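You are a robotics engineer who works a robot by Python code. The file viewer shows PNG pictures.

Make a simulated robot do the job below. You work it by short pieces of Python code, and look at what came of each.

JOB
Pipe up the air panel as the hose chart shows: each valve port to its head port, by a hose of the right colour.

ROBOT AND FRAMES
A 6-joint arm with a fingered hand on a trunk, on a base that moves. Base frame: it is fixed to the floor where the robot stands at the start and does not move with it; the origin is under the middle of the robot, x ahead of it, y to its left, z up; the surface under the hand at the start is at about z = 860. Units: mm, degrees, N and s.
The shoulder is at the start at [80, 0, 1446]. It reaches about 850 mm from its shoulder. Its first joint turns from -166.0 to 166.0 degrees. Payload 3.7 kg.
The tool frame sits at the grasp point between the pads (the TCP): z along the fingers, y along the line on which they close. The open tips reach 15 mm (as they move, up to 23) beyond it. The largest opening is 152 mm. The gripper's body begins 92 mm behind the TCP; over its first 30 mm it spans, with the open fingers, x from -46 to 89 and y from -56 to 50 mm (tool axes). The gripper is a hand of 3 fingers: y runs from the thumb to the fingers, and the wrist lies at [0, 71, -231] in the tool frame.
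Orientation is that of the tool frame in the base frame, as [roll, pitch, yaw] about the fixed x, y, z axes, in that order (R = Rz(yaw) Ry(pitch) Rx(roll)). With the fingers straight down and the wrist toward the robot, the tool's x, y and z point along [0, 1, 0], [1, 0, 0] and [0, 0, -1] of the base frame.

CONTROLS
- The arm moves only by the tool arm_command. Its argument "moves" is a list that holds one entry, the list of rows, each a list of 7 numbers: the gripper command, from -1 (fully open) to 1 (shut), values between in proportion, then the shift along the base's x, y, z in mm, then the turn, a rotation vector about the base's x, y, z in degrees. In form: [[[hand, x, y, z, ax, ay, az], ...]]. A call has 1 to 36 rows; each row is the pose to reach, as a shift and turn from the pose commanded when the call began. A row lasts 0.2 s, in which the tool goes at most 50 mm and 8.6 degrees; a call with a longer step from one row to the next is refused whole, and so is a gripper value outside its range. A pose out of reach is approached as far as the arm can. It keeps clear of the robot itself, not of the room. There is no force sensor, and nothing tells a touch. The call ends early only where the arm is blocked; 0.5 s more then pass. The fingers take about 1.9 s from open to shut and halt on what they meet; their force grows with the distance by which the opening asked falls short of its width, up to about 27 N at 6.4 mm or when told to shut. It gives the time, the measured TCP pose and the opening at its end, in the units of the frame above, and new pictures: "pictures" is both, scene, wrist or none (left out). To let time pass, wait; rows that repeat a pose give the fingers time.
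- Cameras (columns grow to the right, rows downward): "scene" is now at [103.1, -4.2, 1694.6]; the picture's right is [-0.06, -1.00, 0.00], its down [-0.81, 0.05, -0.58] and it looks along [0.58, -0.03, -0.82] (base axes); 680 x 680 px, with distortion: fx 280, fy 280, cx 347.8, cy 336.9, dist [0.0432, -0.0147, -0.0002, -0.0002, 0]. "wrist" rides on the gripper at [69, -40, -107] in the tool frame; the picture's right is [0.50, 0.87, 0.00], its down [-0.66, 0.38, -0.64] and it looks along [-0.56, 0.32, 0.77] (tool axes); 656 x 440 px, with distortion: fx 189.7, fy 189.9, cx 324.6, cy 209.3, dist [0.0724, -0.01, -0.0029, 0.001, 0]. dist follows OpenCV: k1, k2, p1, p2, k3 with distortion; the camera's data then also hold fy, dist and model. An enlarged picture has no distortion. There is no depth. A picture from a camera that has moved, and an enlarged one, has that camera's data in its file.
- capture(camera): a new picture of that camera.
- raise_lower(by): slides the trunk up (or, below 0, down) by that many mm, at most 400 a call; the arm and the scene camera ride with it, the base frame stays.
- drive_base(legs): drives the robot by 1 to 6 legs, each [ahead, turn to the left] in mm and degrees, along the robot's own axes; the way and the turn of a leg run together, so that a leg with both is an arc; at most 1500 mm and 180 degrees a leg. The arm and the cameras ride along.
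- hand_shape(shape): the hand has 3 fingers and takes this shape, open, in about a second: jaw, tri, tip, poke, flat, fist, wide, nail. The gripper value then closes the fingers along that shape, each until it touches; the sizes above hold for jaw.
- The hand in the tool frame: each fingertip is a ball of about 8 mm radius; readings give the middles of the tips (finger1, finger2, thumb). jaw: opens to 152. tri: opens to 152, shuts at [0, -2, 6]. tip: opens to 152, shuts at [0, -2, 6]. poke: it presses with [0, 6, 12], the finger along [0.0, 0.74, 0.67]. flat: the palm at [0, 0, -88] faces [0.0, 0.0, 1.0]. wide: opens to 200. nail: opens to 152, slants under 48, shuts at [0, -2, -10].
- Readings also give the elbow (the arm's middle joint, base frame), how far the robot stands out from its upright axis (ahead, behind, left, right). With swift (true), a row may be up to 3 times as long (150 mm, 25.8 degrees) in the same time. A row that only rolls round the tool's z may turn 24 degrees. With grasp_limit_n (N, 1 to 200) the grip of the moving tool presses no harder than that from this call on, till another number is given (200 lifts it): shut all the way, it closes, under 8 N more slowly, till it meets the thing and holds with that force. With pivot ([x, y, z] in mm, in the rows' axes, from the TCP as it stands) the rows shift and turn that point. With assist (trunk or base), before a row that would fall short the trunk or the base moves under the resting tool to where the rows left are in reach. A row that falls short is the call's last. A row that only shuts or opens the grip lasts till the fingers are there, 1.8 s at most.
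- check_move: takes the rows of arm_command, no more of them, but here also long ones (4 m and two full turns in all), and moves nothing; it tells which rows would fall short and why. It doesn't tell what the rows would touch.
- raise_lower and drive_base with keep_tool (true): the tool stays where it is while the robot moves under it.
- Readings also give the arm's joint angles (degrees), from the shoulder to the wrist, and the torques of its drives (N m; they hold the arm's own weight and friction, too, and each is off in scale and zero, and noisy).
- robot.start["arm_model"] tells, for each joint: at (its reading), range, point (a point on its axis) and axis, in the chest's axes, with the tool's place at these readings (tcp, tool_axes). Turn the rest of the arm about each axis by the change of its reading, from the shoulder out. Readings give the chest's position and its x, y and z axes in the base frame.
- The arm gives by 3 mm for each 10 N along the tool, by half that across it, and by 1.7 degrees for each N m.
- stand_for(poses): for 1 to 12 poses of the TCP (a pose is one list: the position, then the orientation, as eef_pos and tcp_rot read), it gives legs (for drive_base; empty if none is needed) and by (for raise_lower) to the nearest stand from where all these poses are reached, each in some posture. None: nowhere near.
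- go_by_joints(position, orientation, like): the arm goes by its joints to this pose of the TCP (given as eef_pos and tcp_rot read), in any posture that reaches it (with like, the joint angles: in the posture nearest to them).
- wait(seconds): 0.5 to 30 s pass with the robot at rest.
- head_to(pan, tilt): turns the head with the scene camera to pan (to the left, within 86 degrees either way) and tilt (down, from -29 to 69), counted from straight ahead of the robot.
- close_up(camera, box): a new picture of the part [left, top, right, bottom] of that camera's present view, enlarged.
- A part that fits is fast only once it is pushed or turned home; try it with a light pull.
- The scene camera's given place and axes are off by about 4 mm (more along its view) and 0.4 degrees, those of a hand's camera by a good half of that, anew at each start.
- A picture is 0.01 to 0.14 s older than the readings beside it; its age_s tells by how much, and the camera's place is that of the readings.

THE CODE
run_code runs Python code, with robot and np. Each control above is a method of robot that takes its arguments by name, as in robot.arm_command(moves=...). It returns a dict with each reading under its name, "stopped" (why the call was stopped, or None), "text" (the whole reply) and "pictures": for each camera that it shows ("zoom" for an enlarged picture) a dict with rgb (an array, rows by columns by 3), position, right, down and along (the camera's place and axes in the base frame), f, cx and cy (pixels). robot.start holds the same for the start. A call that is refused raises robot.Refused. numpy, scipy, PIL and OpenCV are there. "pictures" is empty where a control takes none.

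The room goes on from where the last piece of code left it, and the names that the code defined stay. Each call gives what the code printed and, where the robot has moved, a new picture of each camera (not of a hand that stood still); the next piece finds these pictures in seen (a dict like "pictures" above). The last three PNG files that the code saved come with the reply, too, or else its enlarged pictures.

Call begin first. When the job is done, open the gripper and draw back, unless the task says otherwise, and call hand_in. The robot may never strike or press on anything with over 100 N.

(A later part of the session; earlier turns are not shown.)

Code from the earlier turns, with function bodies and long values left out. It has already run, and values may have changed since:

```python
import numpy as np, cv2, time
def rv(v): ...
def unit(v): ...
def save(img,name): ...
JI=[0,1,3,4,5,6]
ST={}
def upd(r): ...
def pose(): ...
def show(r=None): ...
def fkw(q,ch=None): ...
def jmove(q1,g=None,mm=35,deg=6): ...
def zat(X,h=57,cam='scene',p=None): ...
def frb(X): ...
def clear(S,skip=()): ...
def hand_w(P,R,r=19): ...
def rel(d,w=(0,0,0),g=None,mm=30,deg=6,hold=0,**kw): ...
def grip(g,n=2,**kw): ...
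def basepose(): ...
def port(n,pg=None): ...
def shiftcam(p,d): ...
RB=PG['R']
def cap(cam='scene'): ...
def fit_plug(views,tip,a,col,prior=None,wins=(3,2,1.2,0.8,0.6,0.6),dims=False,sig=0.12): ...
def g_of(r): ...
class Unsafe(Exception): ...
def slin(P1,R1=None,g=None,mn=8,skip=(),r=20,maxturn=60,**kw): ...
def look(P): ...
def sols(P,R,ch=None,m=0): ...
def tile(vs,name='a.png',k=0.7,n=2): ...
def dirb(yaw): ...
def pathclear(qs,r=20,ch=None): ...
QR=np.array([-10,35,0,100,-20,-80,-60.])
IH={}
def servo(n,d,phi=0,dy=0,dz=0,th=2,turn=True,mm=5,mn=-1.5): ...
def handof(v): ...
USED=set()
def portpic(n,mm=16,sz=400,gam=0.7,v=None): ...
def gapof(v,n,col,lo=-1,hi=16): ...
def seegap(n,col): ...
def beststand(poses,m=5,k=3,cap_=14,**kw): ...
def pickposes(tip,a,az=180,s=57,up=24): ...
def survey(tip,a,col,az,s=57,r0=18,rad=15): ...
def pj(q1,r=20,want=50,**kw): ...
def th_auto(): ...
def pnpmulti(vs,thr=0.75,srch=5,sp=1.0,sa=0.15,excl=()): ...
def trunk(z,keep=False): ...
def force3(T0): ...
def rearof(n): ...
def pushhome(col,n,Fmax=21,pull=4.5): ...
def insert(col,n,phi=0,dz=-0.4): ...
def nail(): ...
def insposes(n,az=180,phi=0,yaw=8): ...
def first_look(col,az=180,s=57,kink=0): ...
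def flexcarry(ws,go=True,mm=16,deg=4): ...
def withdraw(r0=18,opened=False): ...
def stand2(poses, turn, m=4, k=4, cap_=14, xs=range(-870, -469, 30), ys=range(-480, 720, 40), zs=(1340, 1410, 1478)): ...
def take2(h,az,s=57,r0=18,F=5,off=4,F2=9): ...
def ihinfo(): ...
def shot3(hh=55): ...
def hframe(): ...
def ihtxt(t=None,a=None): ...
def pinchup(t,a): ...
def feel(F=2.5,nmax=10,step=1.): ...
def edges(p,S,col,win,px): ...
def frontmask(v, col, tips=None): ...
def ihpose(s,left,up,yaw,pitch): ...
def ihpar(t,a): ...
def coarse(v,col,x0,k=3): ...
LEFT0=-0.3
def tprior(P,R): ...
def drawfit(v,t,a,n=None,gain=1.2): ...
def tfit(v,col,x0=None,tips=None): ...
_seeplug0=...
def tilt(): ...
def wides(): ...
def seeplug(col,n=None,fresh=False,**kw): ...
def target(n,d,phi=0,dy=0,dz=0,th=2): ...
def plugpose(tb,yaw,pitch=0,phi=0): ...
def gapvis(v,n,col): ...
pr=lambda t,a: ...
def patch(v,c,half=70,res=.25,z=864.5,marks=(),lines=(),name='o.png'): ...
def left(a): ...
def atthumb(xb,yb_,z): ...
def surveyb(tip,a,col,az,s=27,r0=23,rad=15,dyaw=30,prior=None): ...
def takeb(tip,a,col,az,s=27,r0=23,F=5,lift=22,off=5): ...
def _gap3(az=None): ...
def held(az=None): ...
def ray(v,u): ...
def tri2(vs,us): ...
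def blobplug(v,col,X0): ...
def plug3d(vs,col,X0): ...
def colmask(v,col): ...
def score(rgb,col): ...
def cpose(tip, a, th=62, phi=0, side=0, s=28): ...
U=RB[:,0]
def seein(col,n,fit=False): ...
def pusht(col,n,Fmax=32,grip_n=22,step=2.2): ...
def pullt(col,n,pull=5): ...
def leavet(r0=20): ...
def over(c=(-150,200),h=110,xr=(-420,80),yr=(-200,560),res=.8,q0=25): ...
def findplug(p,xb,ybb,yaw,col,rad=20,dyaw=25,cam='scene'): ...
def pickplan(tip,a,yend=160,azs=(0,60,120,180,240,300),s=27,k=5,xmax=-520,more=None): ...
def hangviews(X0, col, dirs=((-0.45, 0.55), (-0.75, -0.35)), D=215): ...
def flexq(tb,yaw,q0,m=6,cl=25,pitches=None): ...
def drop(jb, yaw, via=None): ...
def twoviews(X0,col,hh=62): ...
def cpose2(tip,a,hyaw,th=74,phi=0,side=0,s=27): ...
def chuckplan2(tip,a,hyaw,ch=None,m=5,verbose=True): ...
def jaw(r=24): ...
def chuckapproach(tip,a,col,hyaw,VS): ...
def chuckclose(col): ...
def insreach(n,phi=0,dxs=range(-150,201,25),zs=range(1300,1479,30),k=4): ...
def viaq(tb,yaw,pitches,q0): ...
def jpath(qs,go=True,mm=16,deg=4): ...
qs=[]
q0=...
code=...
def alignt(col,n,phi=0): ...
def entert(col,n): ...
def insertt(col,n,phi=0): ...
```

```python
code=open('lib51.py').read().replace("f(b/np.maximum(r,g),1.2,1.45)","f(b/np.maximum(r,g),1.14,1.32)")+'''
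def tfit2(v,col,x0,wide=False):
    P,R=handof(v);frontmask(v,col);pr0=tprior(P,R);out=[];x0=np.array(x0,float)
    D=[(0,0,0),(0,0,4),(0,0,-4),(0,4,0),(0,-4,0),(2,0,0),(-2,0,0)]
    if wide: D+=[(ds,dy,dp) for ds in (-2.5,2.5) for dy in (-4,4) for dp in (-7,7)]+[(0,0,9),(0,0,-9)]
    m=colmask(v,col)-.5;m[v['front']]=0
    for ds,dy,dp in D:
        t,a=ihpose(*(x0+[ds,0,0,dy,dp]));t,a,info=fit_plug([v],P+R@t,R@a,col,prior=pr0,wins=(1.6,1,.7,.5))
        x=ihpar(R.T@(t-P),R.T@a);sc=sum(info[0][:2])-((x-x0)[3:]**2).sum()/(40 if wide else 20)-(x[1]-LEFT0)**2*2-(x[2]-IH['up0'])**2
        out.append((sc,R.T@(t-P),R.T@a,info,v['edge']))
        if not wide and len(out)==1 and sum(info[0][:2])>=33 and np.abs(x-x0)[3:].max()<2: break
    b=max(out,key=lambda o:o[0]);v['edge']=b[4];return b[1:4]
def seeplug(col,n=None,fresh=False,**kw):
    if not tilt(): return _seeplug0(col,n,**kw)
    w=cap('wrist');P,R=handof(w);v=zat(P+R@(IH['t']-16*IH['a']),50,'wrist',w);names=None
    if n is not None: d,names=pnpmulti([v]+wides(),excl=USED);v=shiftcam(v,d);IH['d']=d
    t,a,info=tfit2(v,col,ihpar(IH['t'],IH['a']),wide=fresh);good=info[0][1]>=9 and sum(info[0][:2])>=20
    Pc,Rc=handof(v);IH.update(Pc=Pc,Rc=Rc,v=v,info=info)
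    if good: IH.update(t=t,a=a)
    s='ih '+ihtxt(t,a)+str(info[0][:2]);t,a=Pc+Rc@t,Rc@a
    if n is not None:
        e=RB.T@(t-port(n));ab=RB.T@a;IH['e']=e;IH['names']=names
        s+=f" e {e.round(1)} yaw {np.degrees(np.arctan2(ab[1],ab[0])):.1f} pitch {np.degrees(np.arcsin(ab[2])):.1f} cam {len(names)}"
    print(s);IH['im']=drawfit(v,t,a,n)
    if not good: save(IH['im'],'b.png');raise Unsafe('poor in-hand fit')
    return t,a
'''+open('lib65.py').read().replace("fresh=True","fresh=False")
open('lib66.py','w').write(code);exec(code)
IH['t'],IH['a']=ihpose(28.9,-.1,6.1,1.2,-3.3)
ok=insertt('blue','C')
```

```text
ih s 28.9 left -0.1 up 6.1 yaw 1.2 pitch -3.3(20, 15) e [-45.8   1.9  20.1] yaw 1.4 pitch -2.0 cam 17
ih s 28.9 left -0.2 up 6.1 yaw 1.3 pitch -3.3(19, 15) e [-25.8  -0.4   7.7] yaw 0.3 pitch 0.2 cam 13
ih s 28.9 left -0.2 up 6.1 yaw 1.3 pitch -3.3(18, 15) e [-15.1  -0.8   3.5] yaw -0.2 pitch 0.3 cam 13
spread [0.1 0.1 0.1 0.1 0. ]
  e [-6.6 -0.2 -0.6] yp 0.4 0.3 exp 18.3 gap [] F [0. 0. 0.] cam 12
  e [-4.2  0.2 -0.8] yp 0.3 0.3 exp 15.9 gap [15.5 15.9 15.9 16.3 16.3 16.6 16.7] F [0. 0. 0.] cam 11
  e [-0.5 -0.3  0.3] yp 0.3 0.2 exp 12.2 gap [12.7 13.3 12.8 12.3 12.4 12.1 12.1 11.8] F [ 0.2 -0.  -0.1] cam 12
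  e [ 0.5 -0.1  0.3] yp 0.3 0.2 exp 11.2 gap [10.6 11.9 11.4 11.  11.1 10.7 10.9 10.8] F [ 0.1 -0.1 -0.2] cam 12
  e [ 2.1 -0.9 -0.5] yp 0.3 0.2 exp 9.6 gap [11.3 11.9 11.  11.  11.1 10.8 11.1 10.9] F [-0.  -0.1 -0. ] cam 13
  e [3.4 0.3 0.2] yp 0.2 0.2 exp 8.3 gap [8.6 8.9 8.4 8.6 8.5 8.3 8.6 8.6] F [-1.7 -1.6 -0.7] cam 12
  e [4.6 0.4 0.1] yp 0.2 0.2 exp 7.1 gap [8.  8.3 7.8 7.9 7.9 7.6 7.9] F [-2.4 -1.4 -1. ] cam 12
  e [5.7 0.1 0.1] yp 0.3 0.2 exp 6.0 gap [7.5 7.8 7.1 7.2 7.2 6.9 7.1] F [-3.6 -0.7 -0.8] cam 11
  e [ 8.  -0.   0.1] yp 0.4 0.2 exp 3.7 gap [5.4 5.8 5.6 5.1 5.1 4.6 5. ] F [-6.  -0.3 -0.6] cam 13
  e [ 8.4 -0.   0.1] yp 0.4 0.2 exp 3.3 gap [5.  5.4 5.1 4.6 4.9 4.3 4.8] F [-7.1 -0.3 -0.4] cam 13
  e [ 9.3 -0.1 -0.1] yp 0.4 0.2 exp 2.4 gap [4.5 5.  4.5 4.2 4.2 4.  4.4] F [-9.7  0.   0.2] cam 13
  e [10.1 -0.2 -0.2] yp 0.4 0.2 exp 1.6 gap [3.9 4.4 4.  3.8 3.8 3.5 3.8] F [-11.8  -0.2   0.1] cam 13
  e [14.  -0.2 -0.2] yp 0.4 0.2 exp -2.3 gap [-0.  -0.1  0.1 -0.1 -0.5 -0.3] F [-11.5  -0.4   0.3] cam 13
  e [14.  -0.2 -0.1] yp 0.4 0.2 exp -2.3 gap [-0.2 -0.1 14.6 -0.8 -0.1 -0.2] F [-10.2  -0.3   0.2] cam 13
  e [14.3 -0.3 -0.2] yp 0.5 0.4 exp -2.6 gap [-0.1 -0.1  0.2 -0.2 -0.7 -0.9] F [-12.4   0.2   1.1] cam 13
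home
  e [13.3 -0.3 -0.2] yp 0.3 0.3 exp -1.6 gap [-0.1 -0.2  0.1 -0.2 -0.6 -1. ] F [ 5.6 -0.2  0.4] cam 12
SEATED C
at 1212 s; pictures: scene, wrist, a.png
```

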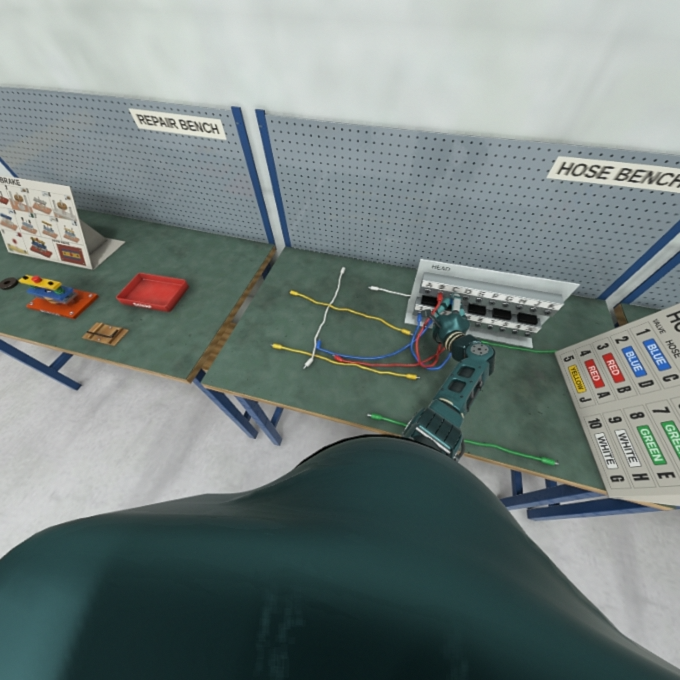

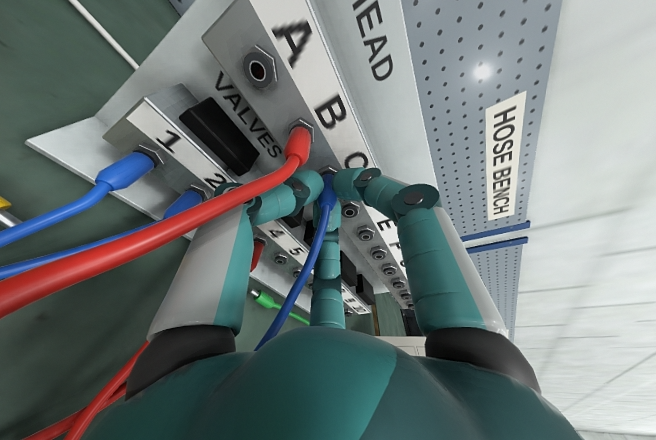

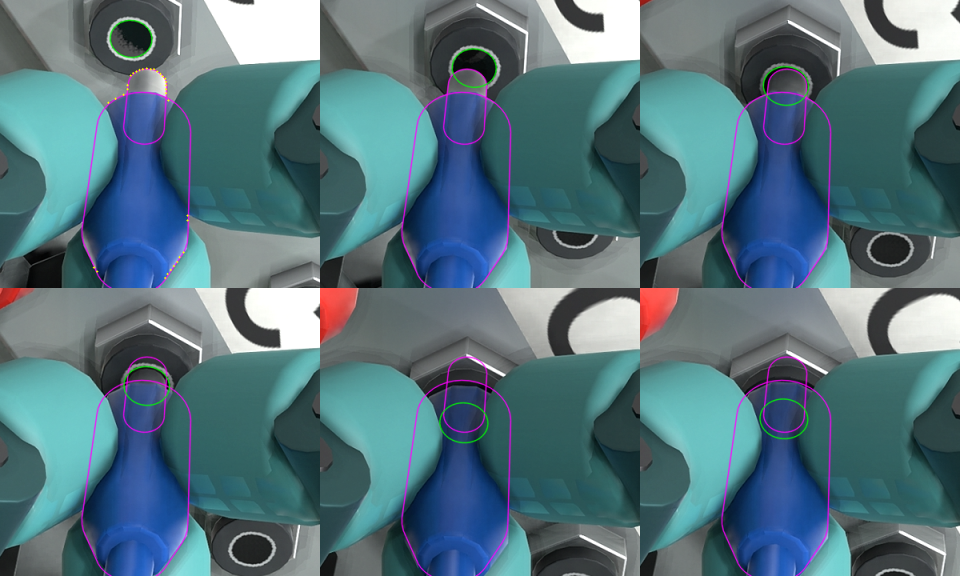

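```python
grip(g_of(19),n=4,grasp_limit_n=200);rel(-30*U,mm=5);rel(-25*U+[0,0,8],mm=6,hold=1);w1=cap('wrist')
rel(RB@[-10,-6,25],mm=6,hold=1);w2=cap('wrist');tile([w1,w2],k=.8)
```

```text
at 1218 s; pictures: scene, wrist, a.png
```

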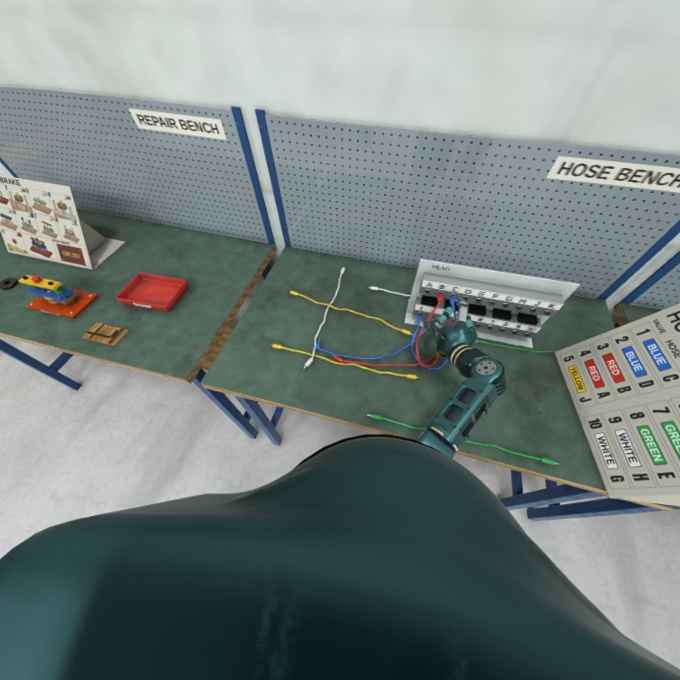

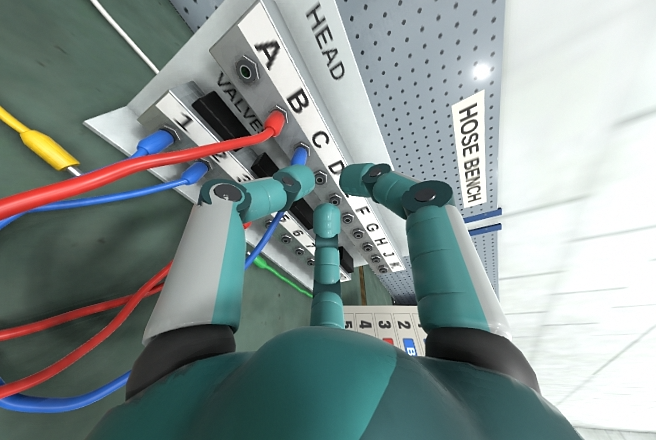

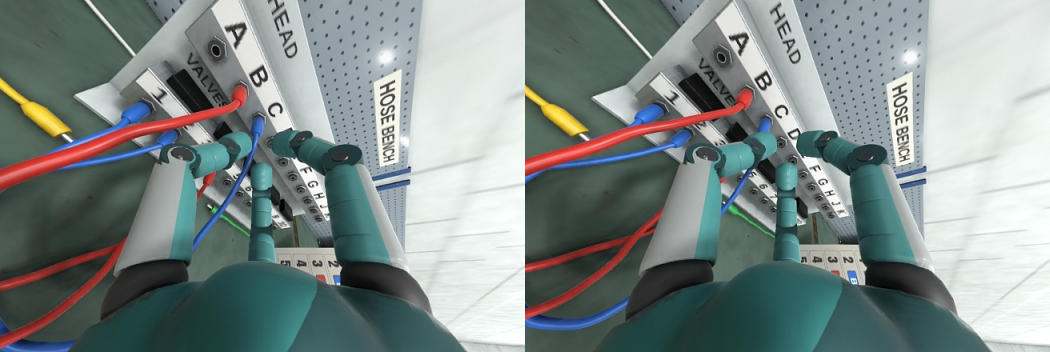

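```python
code='''
def leavet(r0=19,side=0):
    U=RB[:,0];grip(g_of(r0),n=4,grasp_limit_n=200);rel(-30*U,mm=5);rel(-25*U+[0,0,8],mm=6);rel(RB@[-10,side,25],mm=6);P,R=pose()
    for d in ((10,80),(10,55),(5,30)):
        try: slin(P-d[0]*U+[0,0,d[1]],R,r=r0,mn=3,mm=12,hold=1);return
        except Unsafe as e: err=e
    raise err
'''
open('lib67.py','w').write(code);exec(code)
P,R=pose();slin(P-10*U+[0,0,80],R,r=19,mm=12);v=over(c=(-150,150),h=120,yr=(-300,560),q0=32)
```

```text
at 1224 s; pictures: scene, wrist, o.png
```

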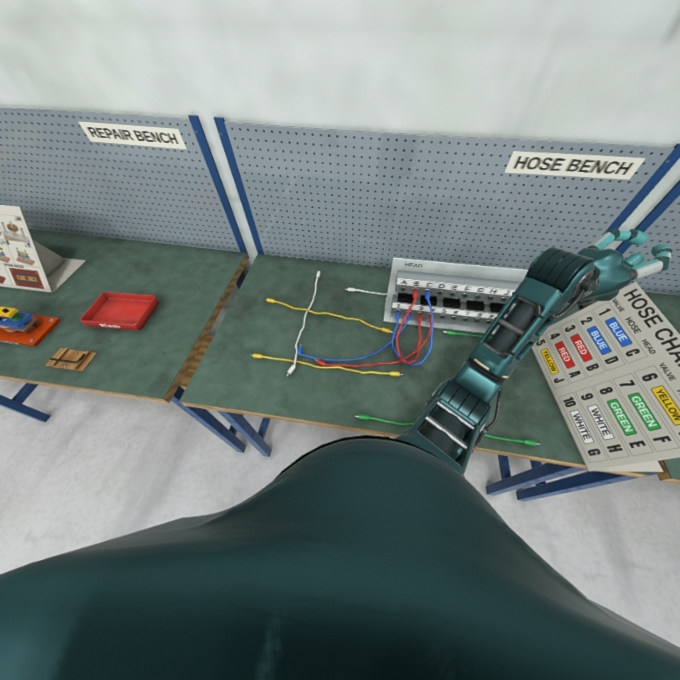

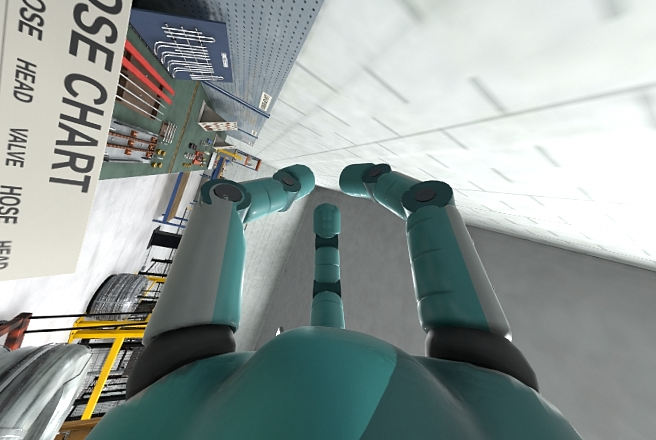

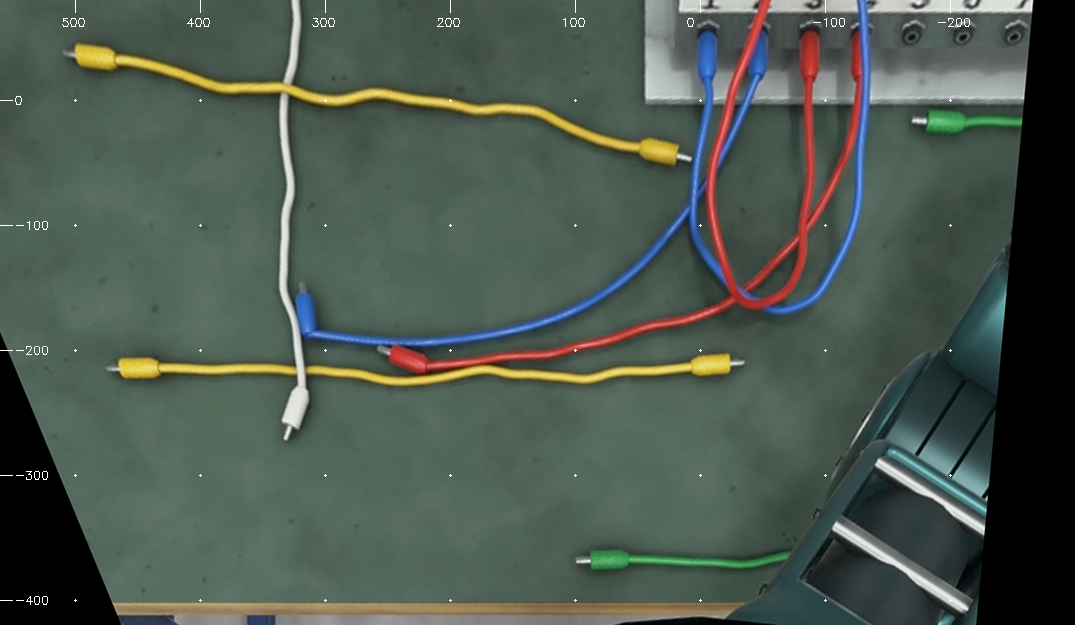

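```python
tip,a=findplug(cap('scene'),-214,448,90,'yellow')
for s in stand2(pickposes(tip,a,180,up=40)[::-1]+[pickposes(tip+[0,0,60],dirb(50),180)[0]],-40,k=5,xs=range(-820,-519,30),ys=range(-100,400,30),zs=(1410,1478)): print(s)
for s in beststand(insposes('5',180,0,yaw=10),m=4,k=6,xs=range(-820,-519,30),ys=range(-300,400,40),zs=(1410,1478)): print(s)
```

```text
yellow [-214.01  475.47  867.  ] 89 0.79
(-730, 110, 1410, 15, 0, [[-41, 32, 63, -28, -66, -133], [-41, 33, 52, -31, -57, -128], [-47, 43, 33, -41, -78, -83]])
(-700, 110, 1410, 25, 0, [[-43, 28, 71, -28, -70, -133], [-43, 28, 61, -30, -62, -128], [-50, 36, 47, -40, -85, -86]])
(-760, 140, 1410, 15, 0, [[-36, 33, 61, -26, -63, -138], [-36, 35, 49, -28, -54, -133], [-42, 43, 33, -41, -75, -87]])
(-730, 140, 1410, 25, 0, [[-38, 28, 70, -26, -67, -138], [-38, 29, 60, -28, -59, -133], [-45, 35, 48, -40, -82, -90]])
(-670, 80, 1410, 22, 0, [[-49, 28, 71, -31, -72, -128], [-49, 28, 61, -33, -65, -123], [-55, 38, 44, -40, -87, -81]])
(-640, 60, 1410, 18, 0, [[18, 29, 72, -35, -80, -117], [15, 47, 38, -38, -68, -105]])
(-640, 20, 1410, 23, 0, [[13, 27, 75, -36, -84, -114], [11, 43, 44, -38, -73, -104]])
(-640, -20, 1410, 25, 0, [[8, 25, 77, -38, -87, -110], [7, 41, 48, -39, -78, -101]])
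(-610, 60, 1410, 30, 0, [[19, 23, 81, -34, -82, -120], [16, 38, 55, -36, -74, -111]])
(-610, 100, 1410, 26, 0, [[24, 26, 76, -32, -78, -123], [20, 41, 49, -36, -69, -113]])
(-610, 20, 1410, 29, 0, [[14, 21, 84, -36, -86, -117], [12, 36, 60, -37, -79, -109]])
at 1224 s; pictures: 1982_zoom.png
```

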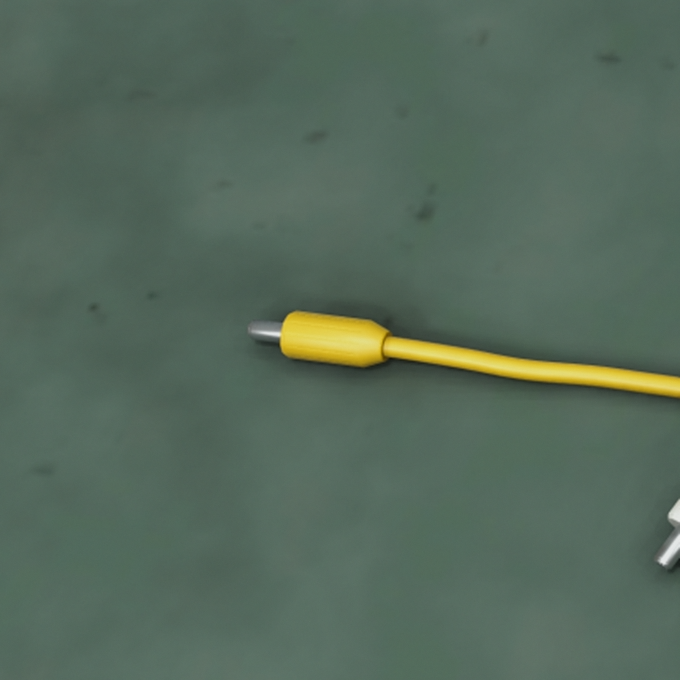

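```python
pj(QR,r=23);upd(robot.drive_base(legs=[[105,0]]));print(basepose());trunk(1410);nail();IH.clear()
tip,a,h=survey(tip,a,'yellow',180,rad=15)
vs=take2(h,180,s=57);tile(vs,k=.7)
```

```text
(np.float64(-645.2783362825803), np.float64(61.12627006144169), np.float64(-0.9408597918280694))
grasp q [ -54.   28.    0.   60.  -34.  -66. -119.]
plug [642.04 429.67 867.07] b [-215.84  474.37  867.07] yaw 83.7 [(33, 76, 109)] 0.88
kink -0.9
touch [(870.2, -0.1), (869.2, 0.1), (869.4, 0.5), (867.6, 2.4)]
shut [[11.9, 5.9, -8.1], [-10.9, 6.3, -8.4], [-0.3, -13.4, -8.7]] 6.3
lifted [[9.0, 4.4, -10.0], [-6.4, 4.1, -9.9], [0.1, -13.2, -10.2]] 5.7
at 1249 s; pictures: scene, wrist, b.png, a.png
```

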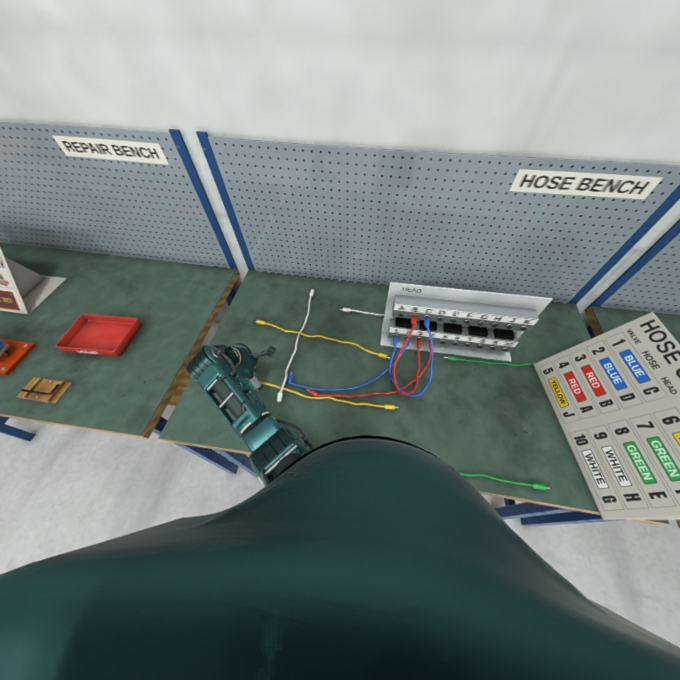

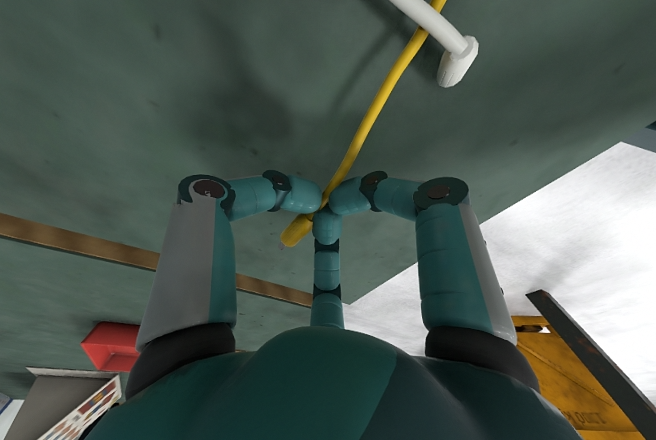

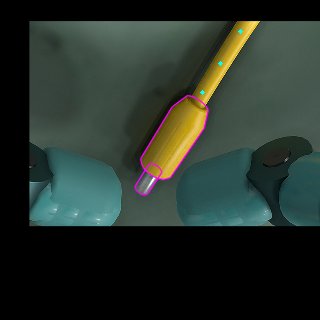

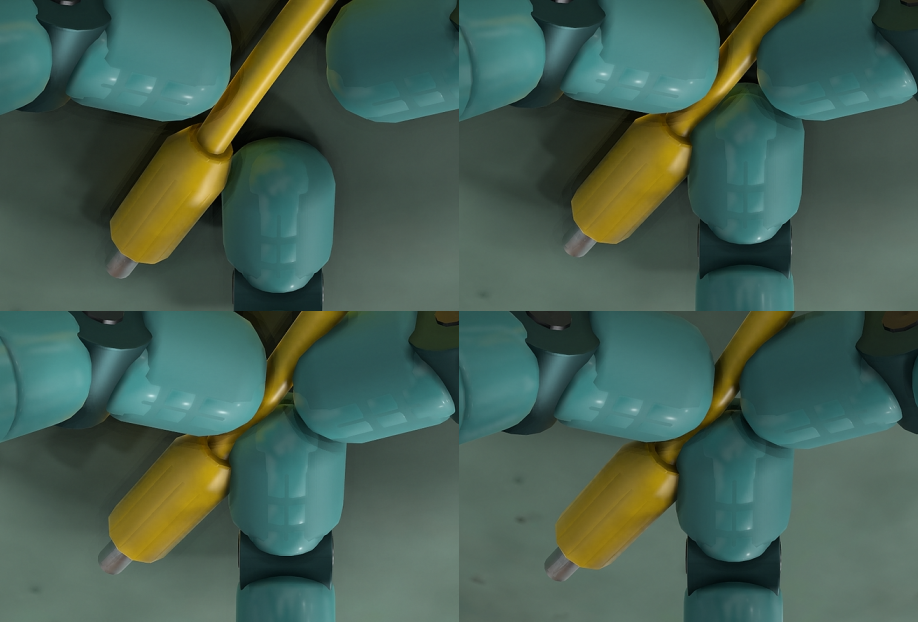

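```python
first_look('yellow',180);IH['col']='yellow'
flexcarry([([-205,440,1020],80),([-205,400,1140],70)])
p=look(frb([-150,250,900]));v=zat(frb([-200,280,930]),100,p=p);save(v['rgb'],'a.png')
```

```text
ih [-56.9 -11.4  -8. ][-0.99 -0.11  0.02](27, 64)
  via ([-205, 440, 1020], 80) pitch 0 roll 0 [ -51.   27.    0.   97.  -30.  -95. -137.]
  via ([-205, 400, 1140], 70) pitch 0 roll -15 [ -57.   31.    0.  115.  -54. -108. -146.]
  clear 48.7 84.8 yaw change -15
at 1256 s; pictures: scene, wrist, a.png
```

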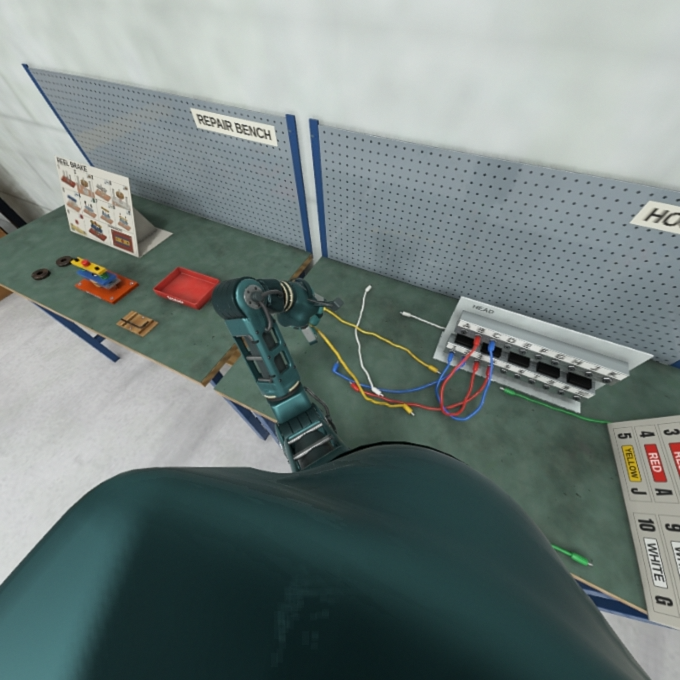

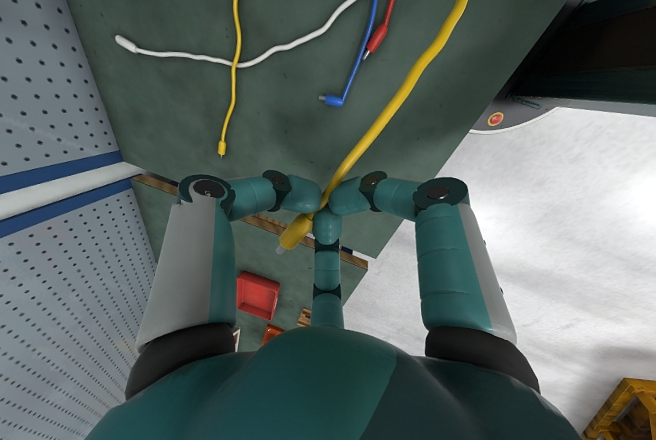

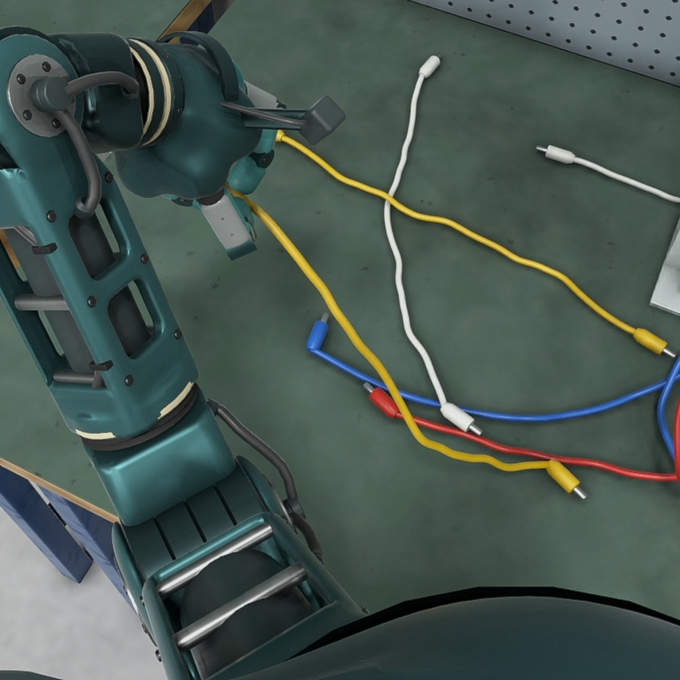

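```python
ws=[([-250,310,1280],50),([-290,140,1360],20),([-370,-130,1350],-10),([-320,-185,1200],-5),([-220,-190,1070],0),([-120,-180,980],0),target('5',45,0,dz=10,th=2)]
flexcarry(ws,go=False)
```

```text
via ([-250, 310, 1280], 50) pitch 0 roll -45 [ -73.   34.    0.  125. -104. -101. -163.]
  via ([-290, 140, 1360], 20) pitch 15 roll -60 [ -67.   31.    0.  137. -134.  -88. -161.]
  via ([-370, -130, 1350], -10) pitch 75 roll 60 [  92.   22.    0.  131.   98. -104. -116.]
  via ([-320, -185, 1200], -5) pitch 60 roll 30 [  87.    6.    0.  133.   61.  -98. -139.]
  via ([-220, -190, 1070], 0) pitch 15 roll 0 [  38.    9.    0.  132.  -19. -100. -140.]
  via ([-120, -180, 980], 0) pitch 0 roll 0 [  23.   22.    0.   96.  -33.  -93. -129.]
  pose [  16.   29.    0.   72.  -35.  -82. -114.]
  clear 223.3 59.1 yaw change -70
at 1256 s; pictures: none, as the robot has not moved
```

```python
trunk(1478,keep=True)
flexcarry([([-290,280,1250],50)])
upd(robot.drive_base(legs=[[-150,0]],keep_tool=True));print(basepose(),held())
ws=[([-300,170,1330],25),([-320,50,1345],10),([-350,-90,1340],0),([-330,-170,1260],-5),([-300,-185,1170],-5)]
flexcarry(ws,go=False)
```

```text
via ([-290, 280, 1250], 50) pitch 0 roll -45 [ -78.   16.    0.  129. -105. -107. -150.]
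  clear 266.2 265.7 yaw change -20
(np.float64(-794.5729849724459), np.float64(67.68583350496992), np.float64(-1.040859791828069)) True
  via ([-300, 170, 1330], 25) pitch 0 roll -45 [ -46.   35.    0.  118. -101. -101. -157.]
  via ([-320, 50, 1345], 10) pitch 0 roll -45 [ -33.   34.    0.  126. -104. -100. -164.]
  via ([-350, -90, 1340], 0) pitch 0 roll -60 [ -15.   21.    0.  132. -103.  -86. -158.]
  via ([-330, -170, 1260], -5) pitch 0 roll -30 [   8.   28.    0.  127.  -73. -104. -156.]
  via ([-300, -185, 1170], -5) pitch 0 roll -15 [  17.   26.    0.  114.  -54. -106. -142.]
  clear 327.2 292.4 yaw change -55
at 1265 s; pictures: scene, wrist
```

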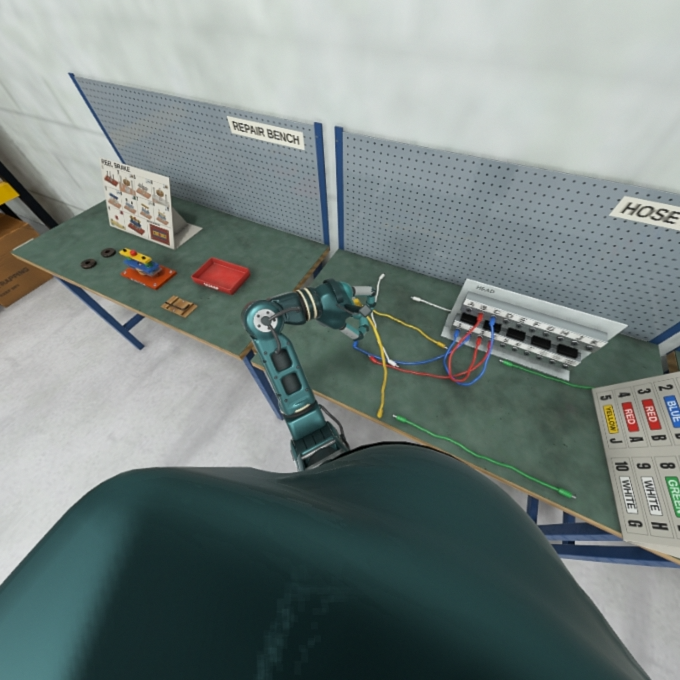

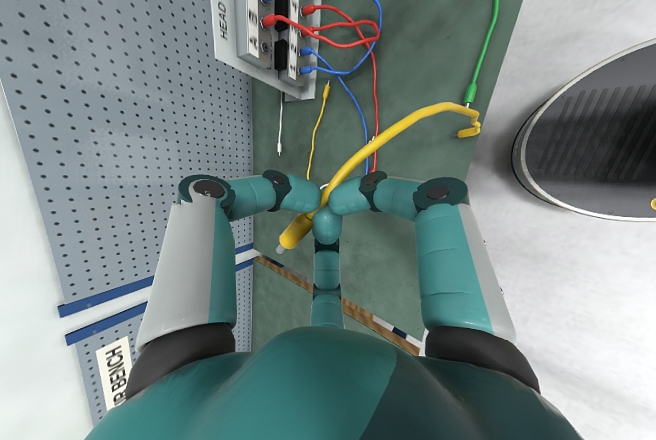

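```python
ws=[([-300,170,1330],25),([-320,50,1345],10),([-340,-70,1340],0),([-325,-130,1260],0),([-300,-150,1170],0),([-250,-175,1080],0)]
flexcarry(ws);p=look(frb([-200,-150,900]));v=zat(frb([-330,-120,900]),110,p=p);save(v['rgb'],'a.png')
```

```text
via ([-300, 170, 1330], 25) pitch 0 roll -45 [ -46.   35.    0.  118. -101. -101. -157.]
  via ([-320, 50, 1345], 10) pitch 0 roll -45 [ -33.   34.    0.  126. -104. -100. -164.]
  via ([-340, -70, 1340], 0) pitch 0 roll -60 [ -18.   22.    0.  128. -105.  -87. -157.]
  via ([-325, -130, 1260], 0) pitch 0 roll -30 [   2.   27.    0.  130.  -74. -105. -158.]
  via ([-300, -150, 1170], 0) pitch 0 roll -15 [  13.   24.    0.  119.  -53. -107. -144.]
  via ([-250, -175, 1080], 0) pitch 0 roll 0 [  21.   27.    0.   95.  -34.  -98. -131.]
  clear 327.2 212.4 yaw change -50
at 1283 s; pictures: scene, wrist, a.png
```

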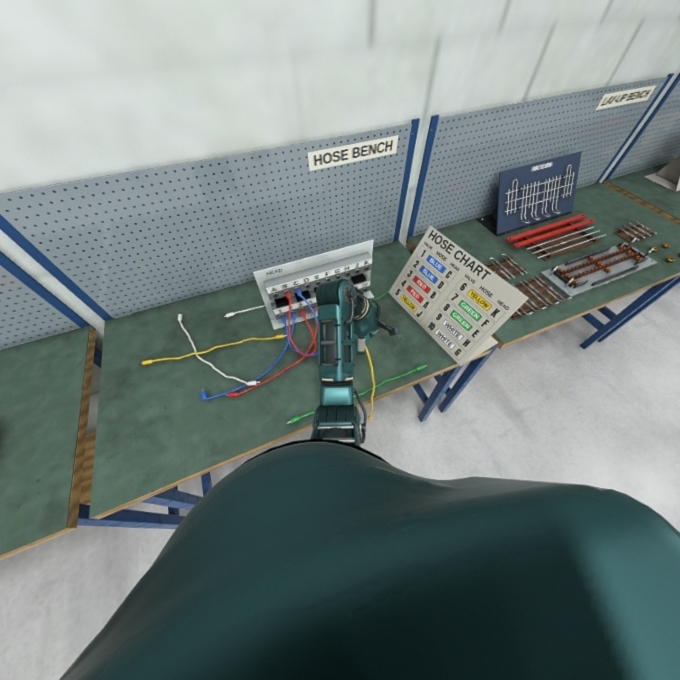

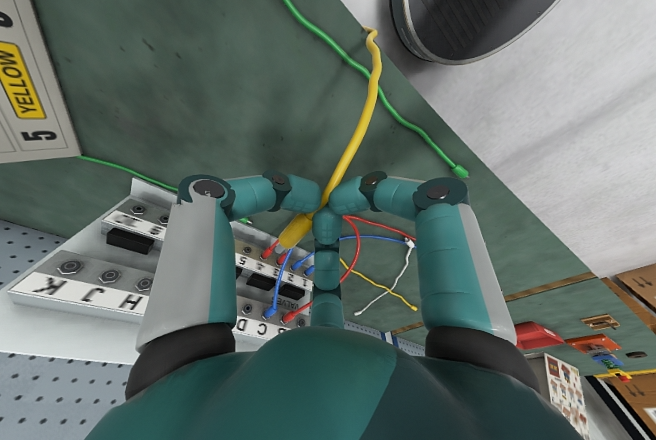

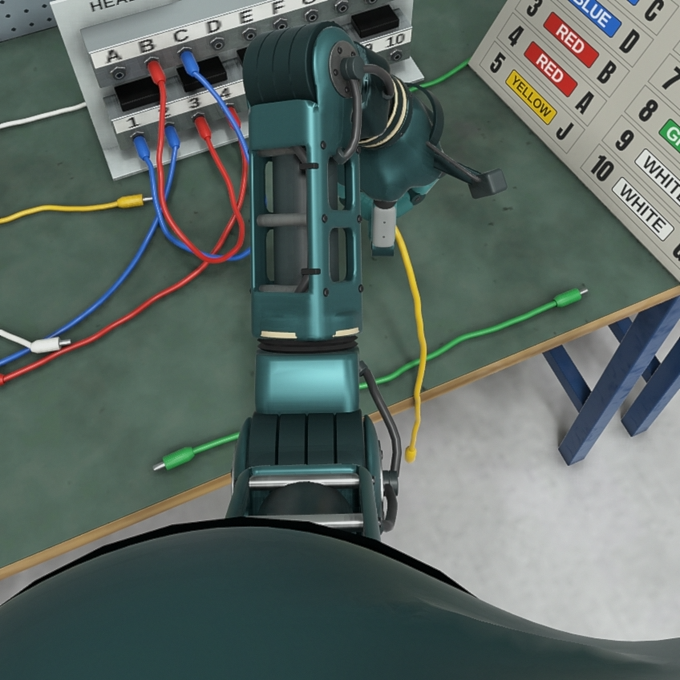

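```python
upd(robot.drive_base(legs=[[175,0]],keep_tool=True));print(basepose(),held())
flexcarry([([-170,-180,1010],0)]);trunk(1420,keep=True)
seeplug('yellow');print([[q[JI].round().tolist() for q in sols(*target('5',d))] for d in (45,-28)])
flexcarry([([-110,-172,960],0),target('5',45,0,dz=10,th=th_auto())])
ok=insert('yellow','5',0)
```

```text
(np.float64(-621.4090183617745), np.float64(62.830870306514015), np.float64(-0.8408597918280689)) True
  via ([-170, -180, 1010], 0) pitch 0 roll 0 [  28.   10.    0.  106.  -31.  -89. -132.]
  clear 214.0 142.3 yaw change 0
ih [-56.5 -13.7 -11.8][-0.99 -0.15 -0.07](28, 66)
[[[17.0, 28.0, 71.0, -36.0, -82.0, -117.0]], [[14.0, 46.0, 37.0, -39.0, -71.0, -105.0]]]
  via ([-110, -172, 960], 0) pitch 0 roll 0 [  22.   21.    0.   92.  -35.  -92. -130.]
  pose [  17.   25.    0.   77.  -35.  -81. -117.]
  clear 141.3 58.1 yaw change 2
ih [-57.5 -12.1 -11.9][-0.99 -0.11 -0.08](30, 66) e [-46.8   1.3   9.4] yaw 2.0 pitch 6.3 ports (4)(7)(8)58
ih [-57.  -10.9 -12.1][-0.99 -0.08 -0.08](26, 65) e [-20.1   1.6   0.8] yaw 2.0 pitch 4.1 ports (5)(7)58
ih [-57.5 -12.  -11.9][-0.99 -0.11 -0.09](29, 65) e [-10.4  -1.2  -1. ] yaw -2.0 pitch 4.5 ports (5)(7)58
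ih [-57.  -12.6 -12.1][-0.99 -0.12 -0.08](28, 67) e [-8.  -0.8  0.8] yaw -2.4 pitch 4.1 ports (5)(7)8
at [-3.  -0.3  0.4] ['(5)', '(7)', '8']
enter [-0.4  0.4  0.4] gap 13.8 expect 12.1 F -0.3
enter [ 1.8 -0.7 -0.8] gap 12.8 expect 9.9 F -3.0
in [ 2.6 -0.8 -0.6] 12.4 -5.6
in [ 2.8 -1.2  1.6] 11.4 -6.9
in [ 3.4 -1.1  2.2] 11.0 -9.5
CHECK
at 1306 s; pictures: scene, wrist, a.png
```

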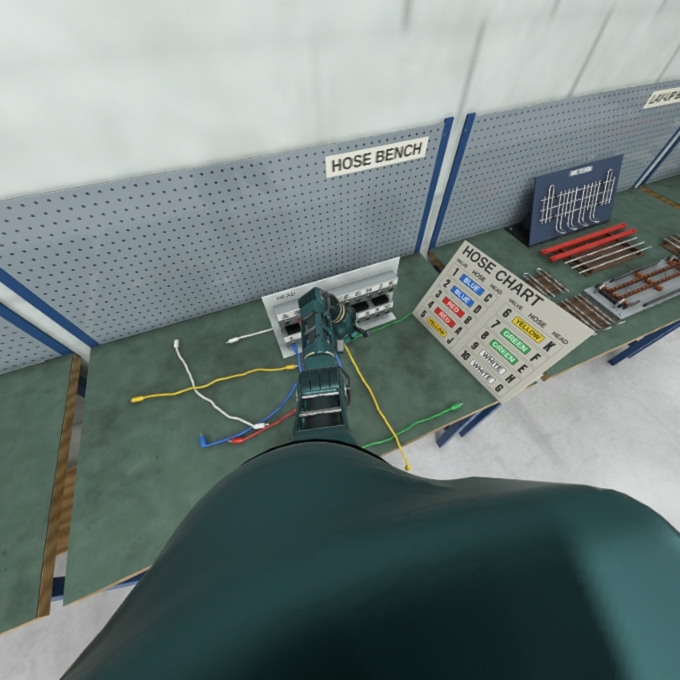

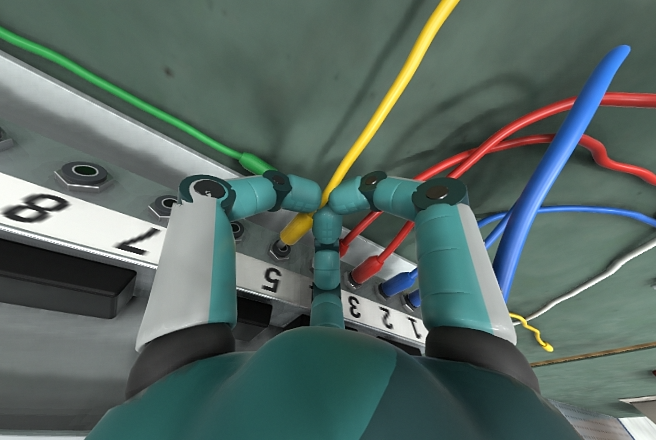

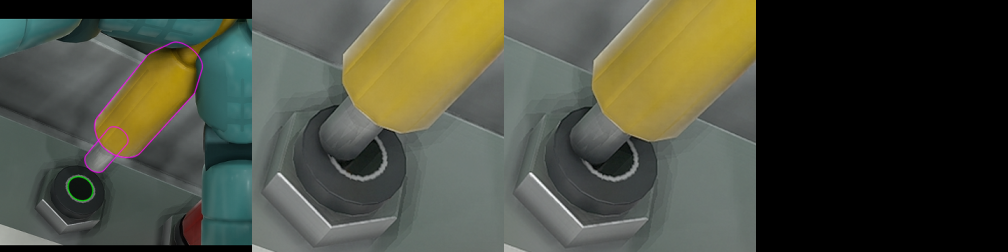

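```python
rel(-9*U,mm=2,hold=1);rel(-8*U,mm=4,hold=2);print(force3(IH['T0']).round(1),ST['fingertips'])
seeplug('yellow','5',wins=(4,3,2,1.2,.8,.6));ims=[IH['im']];seeplug('yellow','5');ims.append(IH['im']);tile(ims,k=1)
```

```text
[-0.4  0.4  0.4] [[9.7, 5.1, -9.7], [-6.2, 3.0, -9.5], [0.6, -14.0, -9.0]]
ih [-56.3 -12.9 -13.1][-0.99 -0.13 -0.1 ](29, 66) e [-8.3 -1.7  4.8] yaw -2.6 pitch 5.3 ports (5)(7)8
ih [-56.4 -12.8 -13. ][-0.99 -0.12 -0.1 ](29, 67) e [-8.3 -1.7  4.8] yaw -2.5 pitch 5.2 ports (5)(7)8
at 1310 s; pictures: scene, wrist, a.png
```

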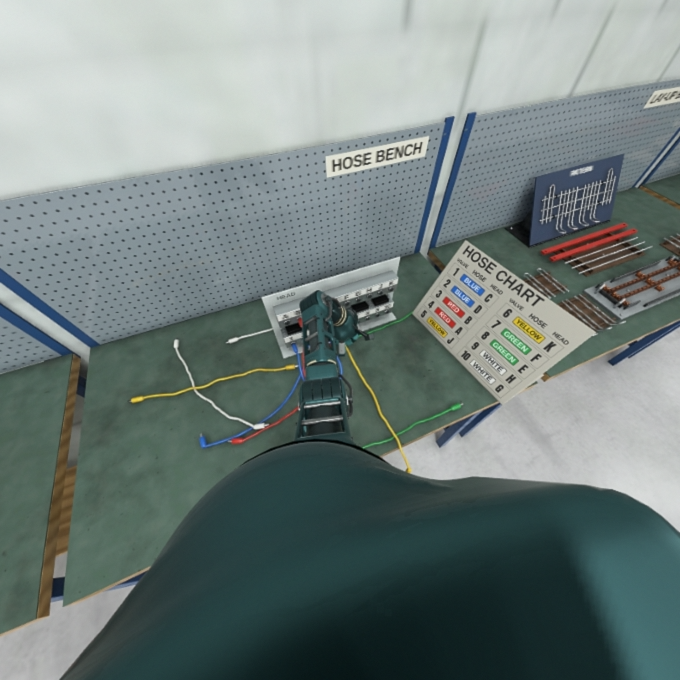

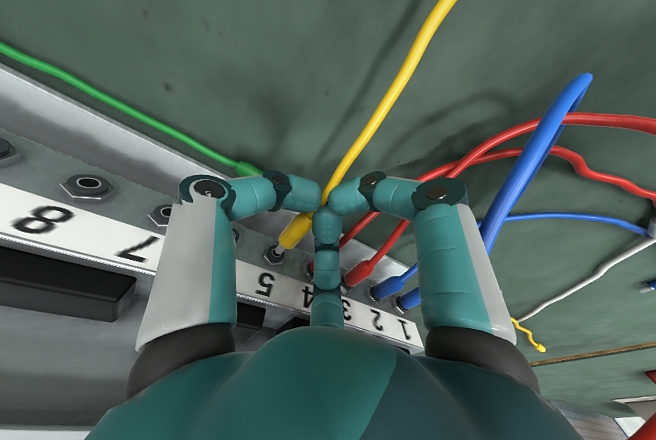

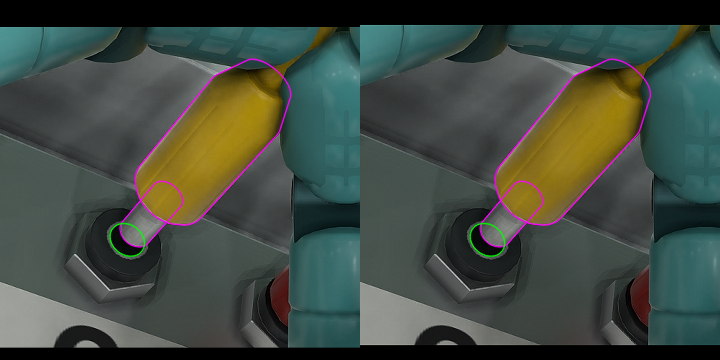

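```python
code='''
def thmin(n,phi=0,depth=4.5):
    for th in np.arange(1,7,.5):
        if min(clear(hand_w(*target(n,-depth,phi,th=th),10)).values())>-0.5: return float(th)
    return 7.
def insert2(col,n,phi=0,dz=0,start=(20,10)):
    U=RB[:,0];ims=[];seeplug(col,n)
    for d in start: th=thmin(n,phi);servo(n,d,phi,th=th,mm=6,dz=dz+.1*d);seeplug(col,n)
    print('th',th);IH['T0']=np.array(ST['joint torques'])
    for d in (5,2.2,.6):
        servo(n,d,turn=False,mm=2,dz=dz);seeplug(col,n,wins=(1.5,1,.7,.6))
        if d==2.2: IH['T0']=np.array(ST['joint torques'])
    ims.append(IH['im']);IH['R0']=IH['Rc'];good=False
    if np.abs(IH['e'][1:]-[0,dz]).max()>.8: servo(n,.6,turn=False,mm=2,dz=dz);seeplug(col,n,wins=(1.5,1,.7,.6))
    for i in range(6):
        e=RB.T@(IH['Pc']+IH['Rc']@IH['t']-port(n));cor=np.clip(-0.6*(e[1:]-[0,dz]),-1,1) if i<2 else np.clip(-0.5*rearof(n)[1:],-1.5,1.5)
        rel(RB@np.r_[1.7,cor],hold=2);g=seegap(n,col);e=RB.T@(IH['Pc']+IH['Rc']@IH['t']-port(n));f=force3(IH['T0'])[0];gs=gapof(IH['v'],n,col)
        print('in',e.round(1),round(g,1),round(np.ptp(gs[1:-1]),1),round(f,1))
        if i in (1,3): ims.append(portpic(n,v=IH['v'],sz=360))
        if g<8.7 and abs(11.7-e[0]-g)<3.5 and np.ptp(gs[1:-1])<2.0: good=True;break
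        if f<-7 or abs(11.7-e[0]-g)>4.5 or (g>11 and f<-3.5): break
    ims.append(portpic(n,v=IH['v'],sz=360));ok=None
    if good:
        IH['R0']=rv(-RB[:,1]*max(0,min(5,-np.degrees(np.arcsin(IH['a'][2]))+2-th)))@IH['R0']
        im2,ok=pushhome(col,n);ims+=im2[-1:]
    tile(ims,k=.7,n=5);print({True:'SEATED',False:'PART WAY',None:'CHECK'}[ok]);return ok
'''
open('lib68.py','w').write(code);exec(code)
print([(th,round(min(clear(hand_w(*target('5',-4.5,0,th=th),10)).values()),1),round(min(clear(hand_w(*target('5',-11.7,0,th=th),10)).values()),1)) for th in (0,2,4,6,8)])
ok=insert2('yellow','5',start=(10,))
```

```text
[(0, np.float64(-2.7), np.float64(-9.9)), (2, np.float64(1.4), np.float64(-5.8)), (4, np.float64(5.4), np.float64(-1.8)), (6, np.float64(7.8), np.float64(0.6)), (8, np.float64(8.8), np.float64(1.6))]
ih [-56.4 -12.8 -13. ][-0.99 -0.12 -0.1 ](29, 66) e [-8.2 -1.7  4.7] yaw -2.5 pitch 5.2 ports (5)(7)8
ih [-57.3 -12.5 -12.2][-0.99 -0.12 -0.1 ](28, 67) e [-9.7  0.4 -0.1] yaw 0.3 pitch 1.2 ports (5)(7)58
th 1.5
ih [-57.1 -13.  -12.1][-0.99 -0.14 -0.1 ](29, 67) e [-4.7 -1.   0.4] yaw -0.7 pitch 1.2 ports (5)(7)8
ih [-57.2 -13.2 -11.8][-0.99 -0.14 -0.09](30, 66) e [-2.2 -0.3 -0.3] yaw -1.0 pitch 0.9 ports (5)(7)8
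ih [-57.2 -13.3 -11.7][-0.99 -0.14 -0.09](29, 69) e [-0.7  0.1 -0.4] yaw -1.1 pitch 0.9 ports (5)(7)8
in [ 0.8 -0.6  0.2] 11.1 0.3 -0.1
in [ 2.5  0.1 -0.2] 10.2 0.3 -0.0
in [ 3.7 -0.8 -0.4] 9.8 0.4 -1.2
in [ 4.8 -0.8  0.6] 8.7 0.3 -2.7
push F/gap -5/7.7 -5/5.7 -8/4.7 -11/4.2 -14/3.6 -13/-0.7 -15/-0.7 clear -0.3 side [1.  0.6] w 3.7
pull F/gap -10/-0.8 -6/-0.7 -3/-0.8 3/-0.7 8/-0.7
SEATED
at 1329 s; pictures: scene, wrist, a.png
```

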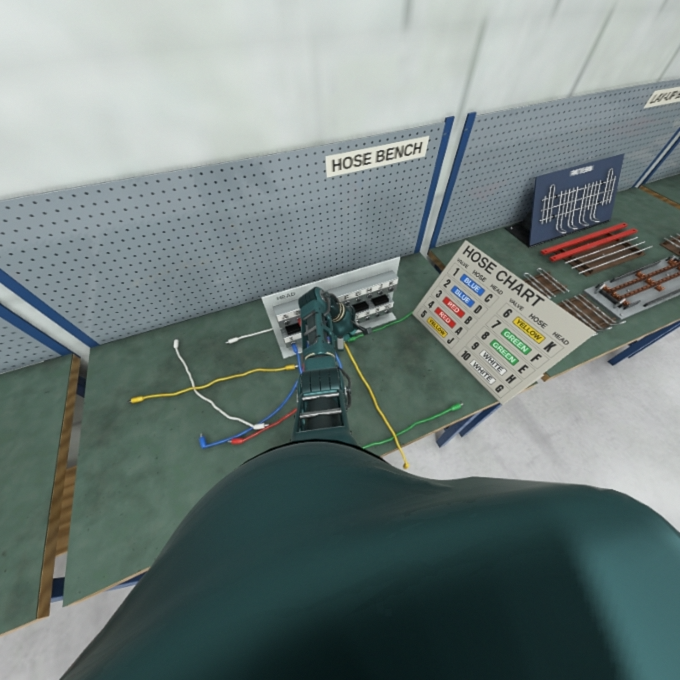

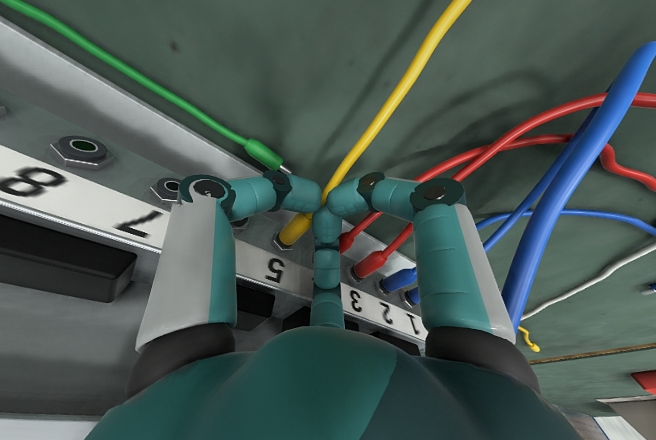

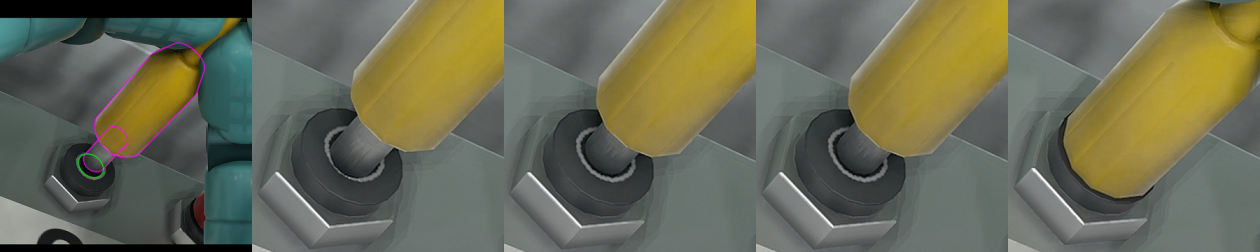

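```python
grip(g_of(18),n=3,grasp_limit_n=200);rel(-4*U+[0,0,6],mm=4);rel(RB@[-10,-12,20],mm=7);withdraw(opened=True)
pj(QR,r=20);upd(robot.drive_base(legs=[[-130,0]]));trunk(1478)
v=over(c=(-130,200),h=125,xr=(-460,280),yr=(-300,560),res=.9,q0=35)
```

```text
at 1347 s; pictures: scene, wrist, o.png
```

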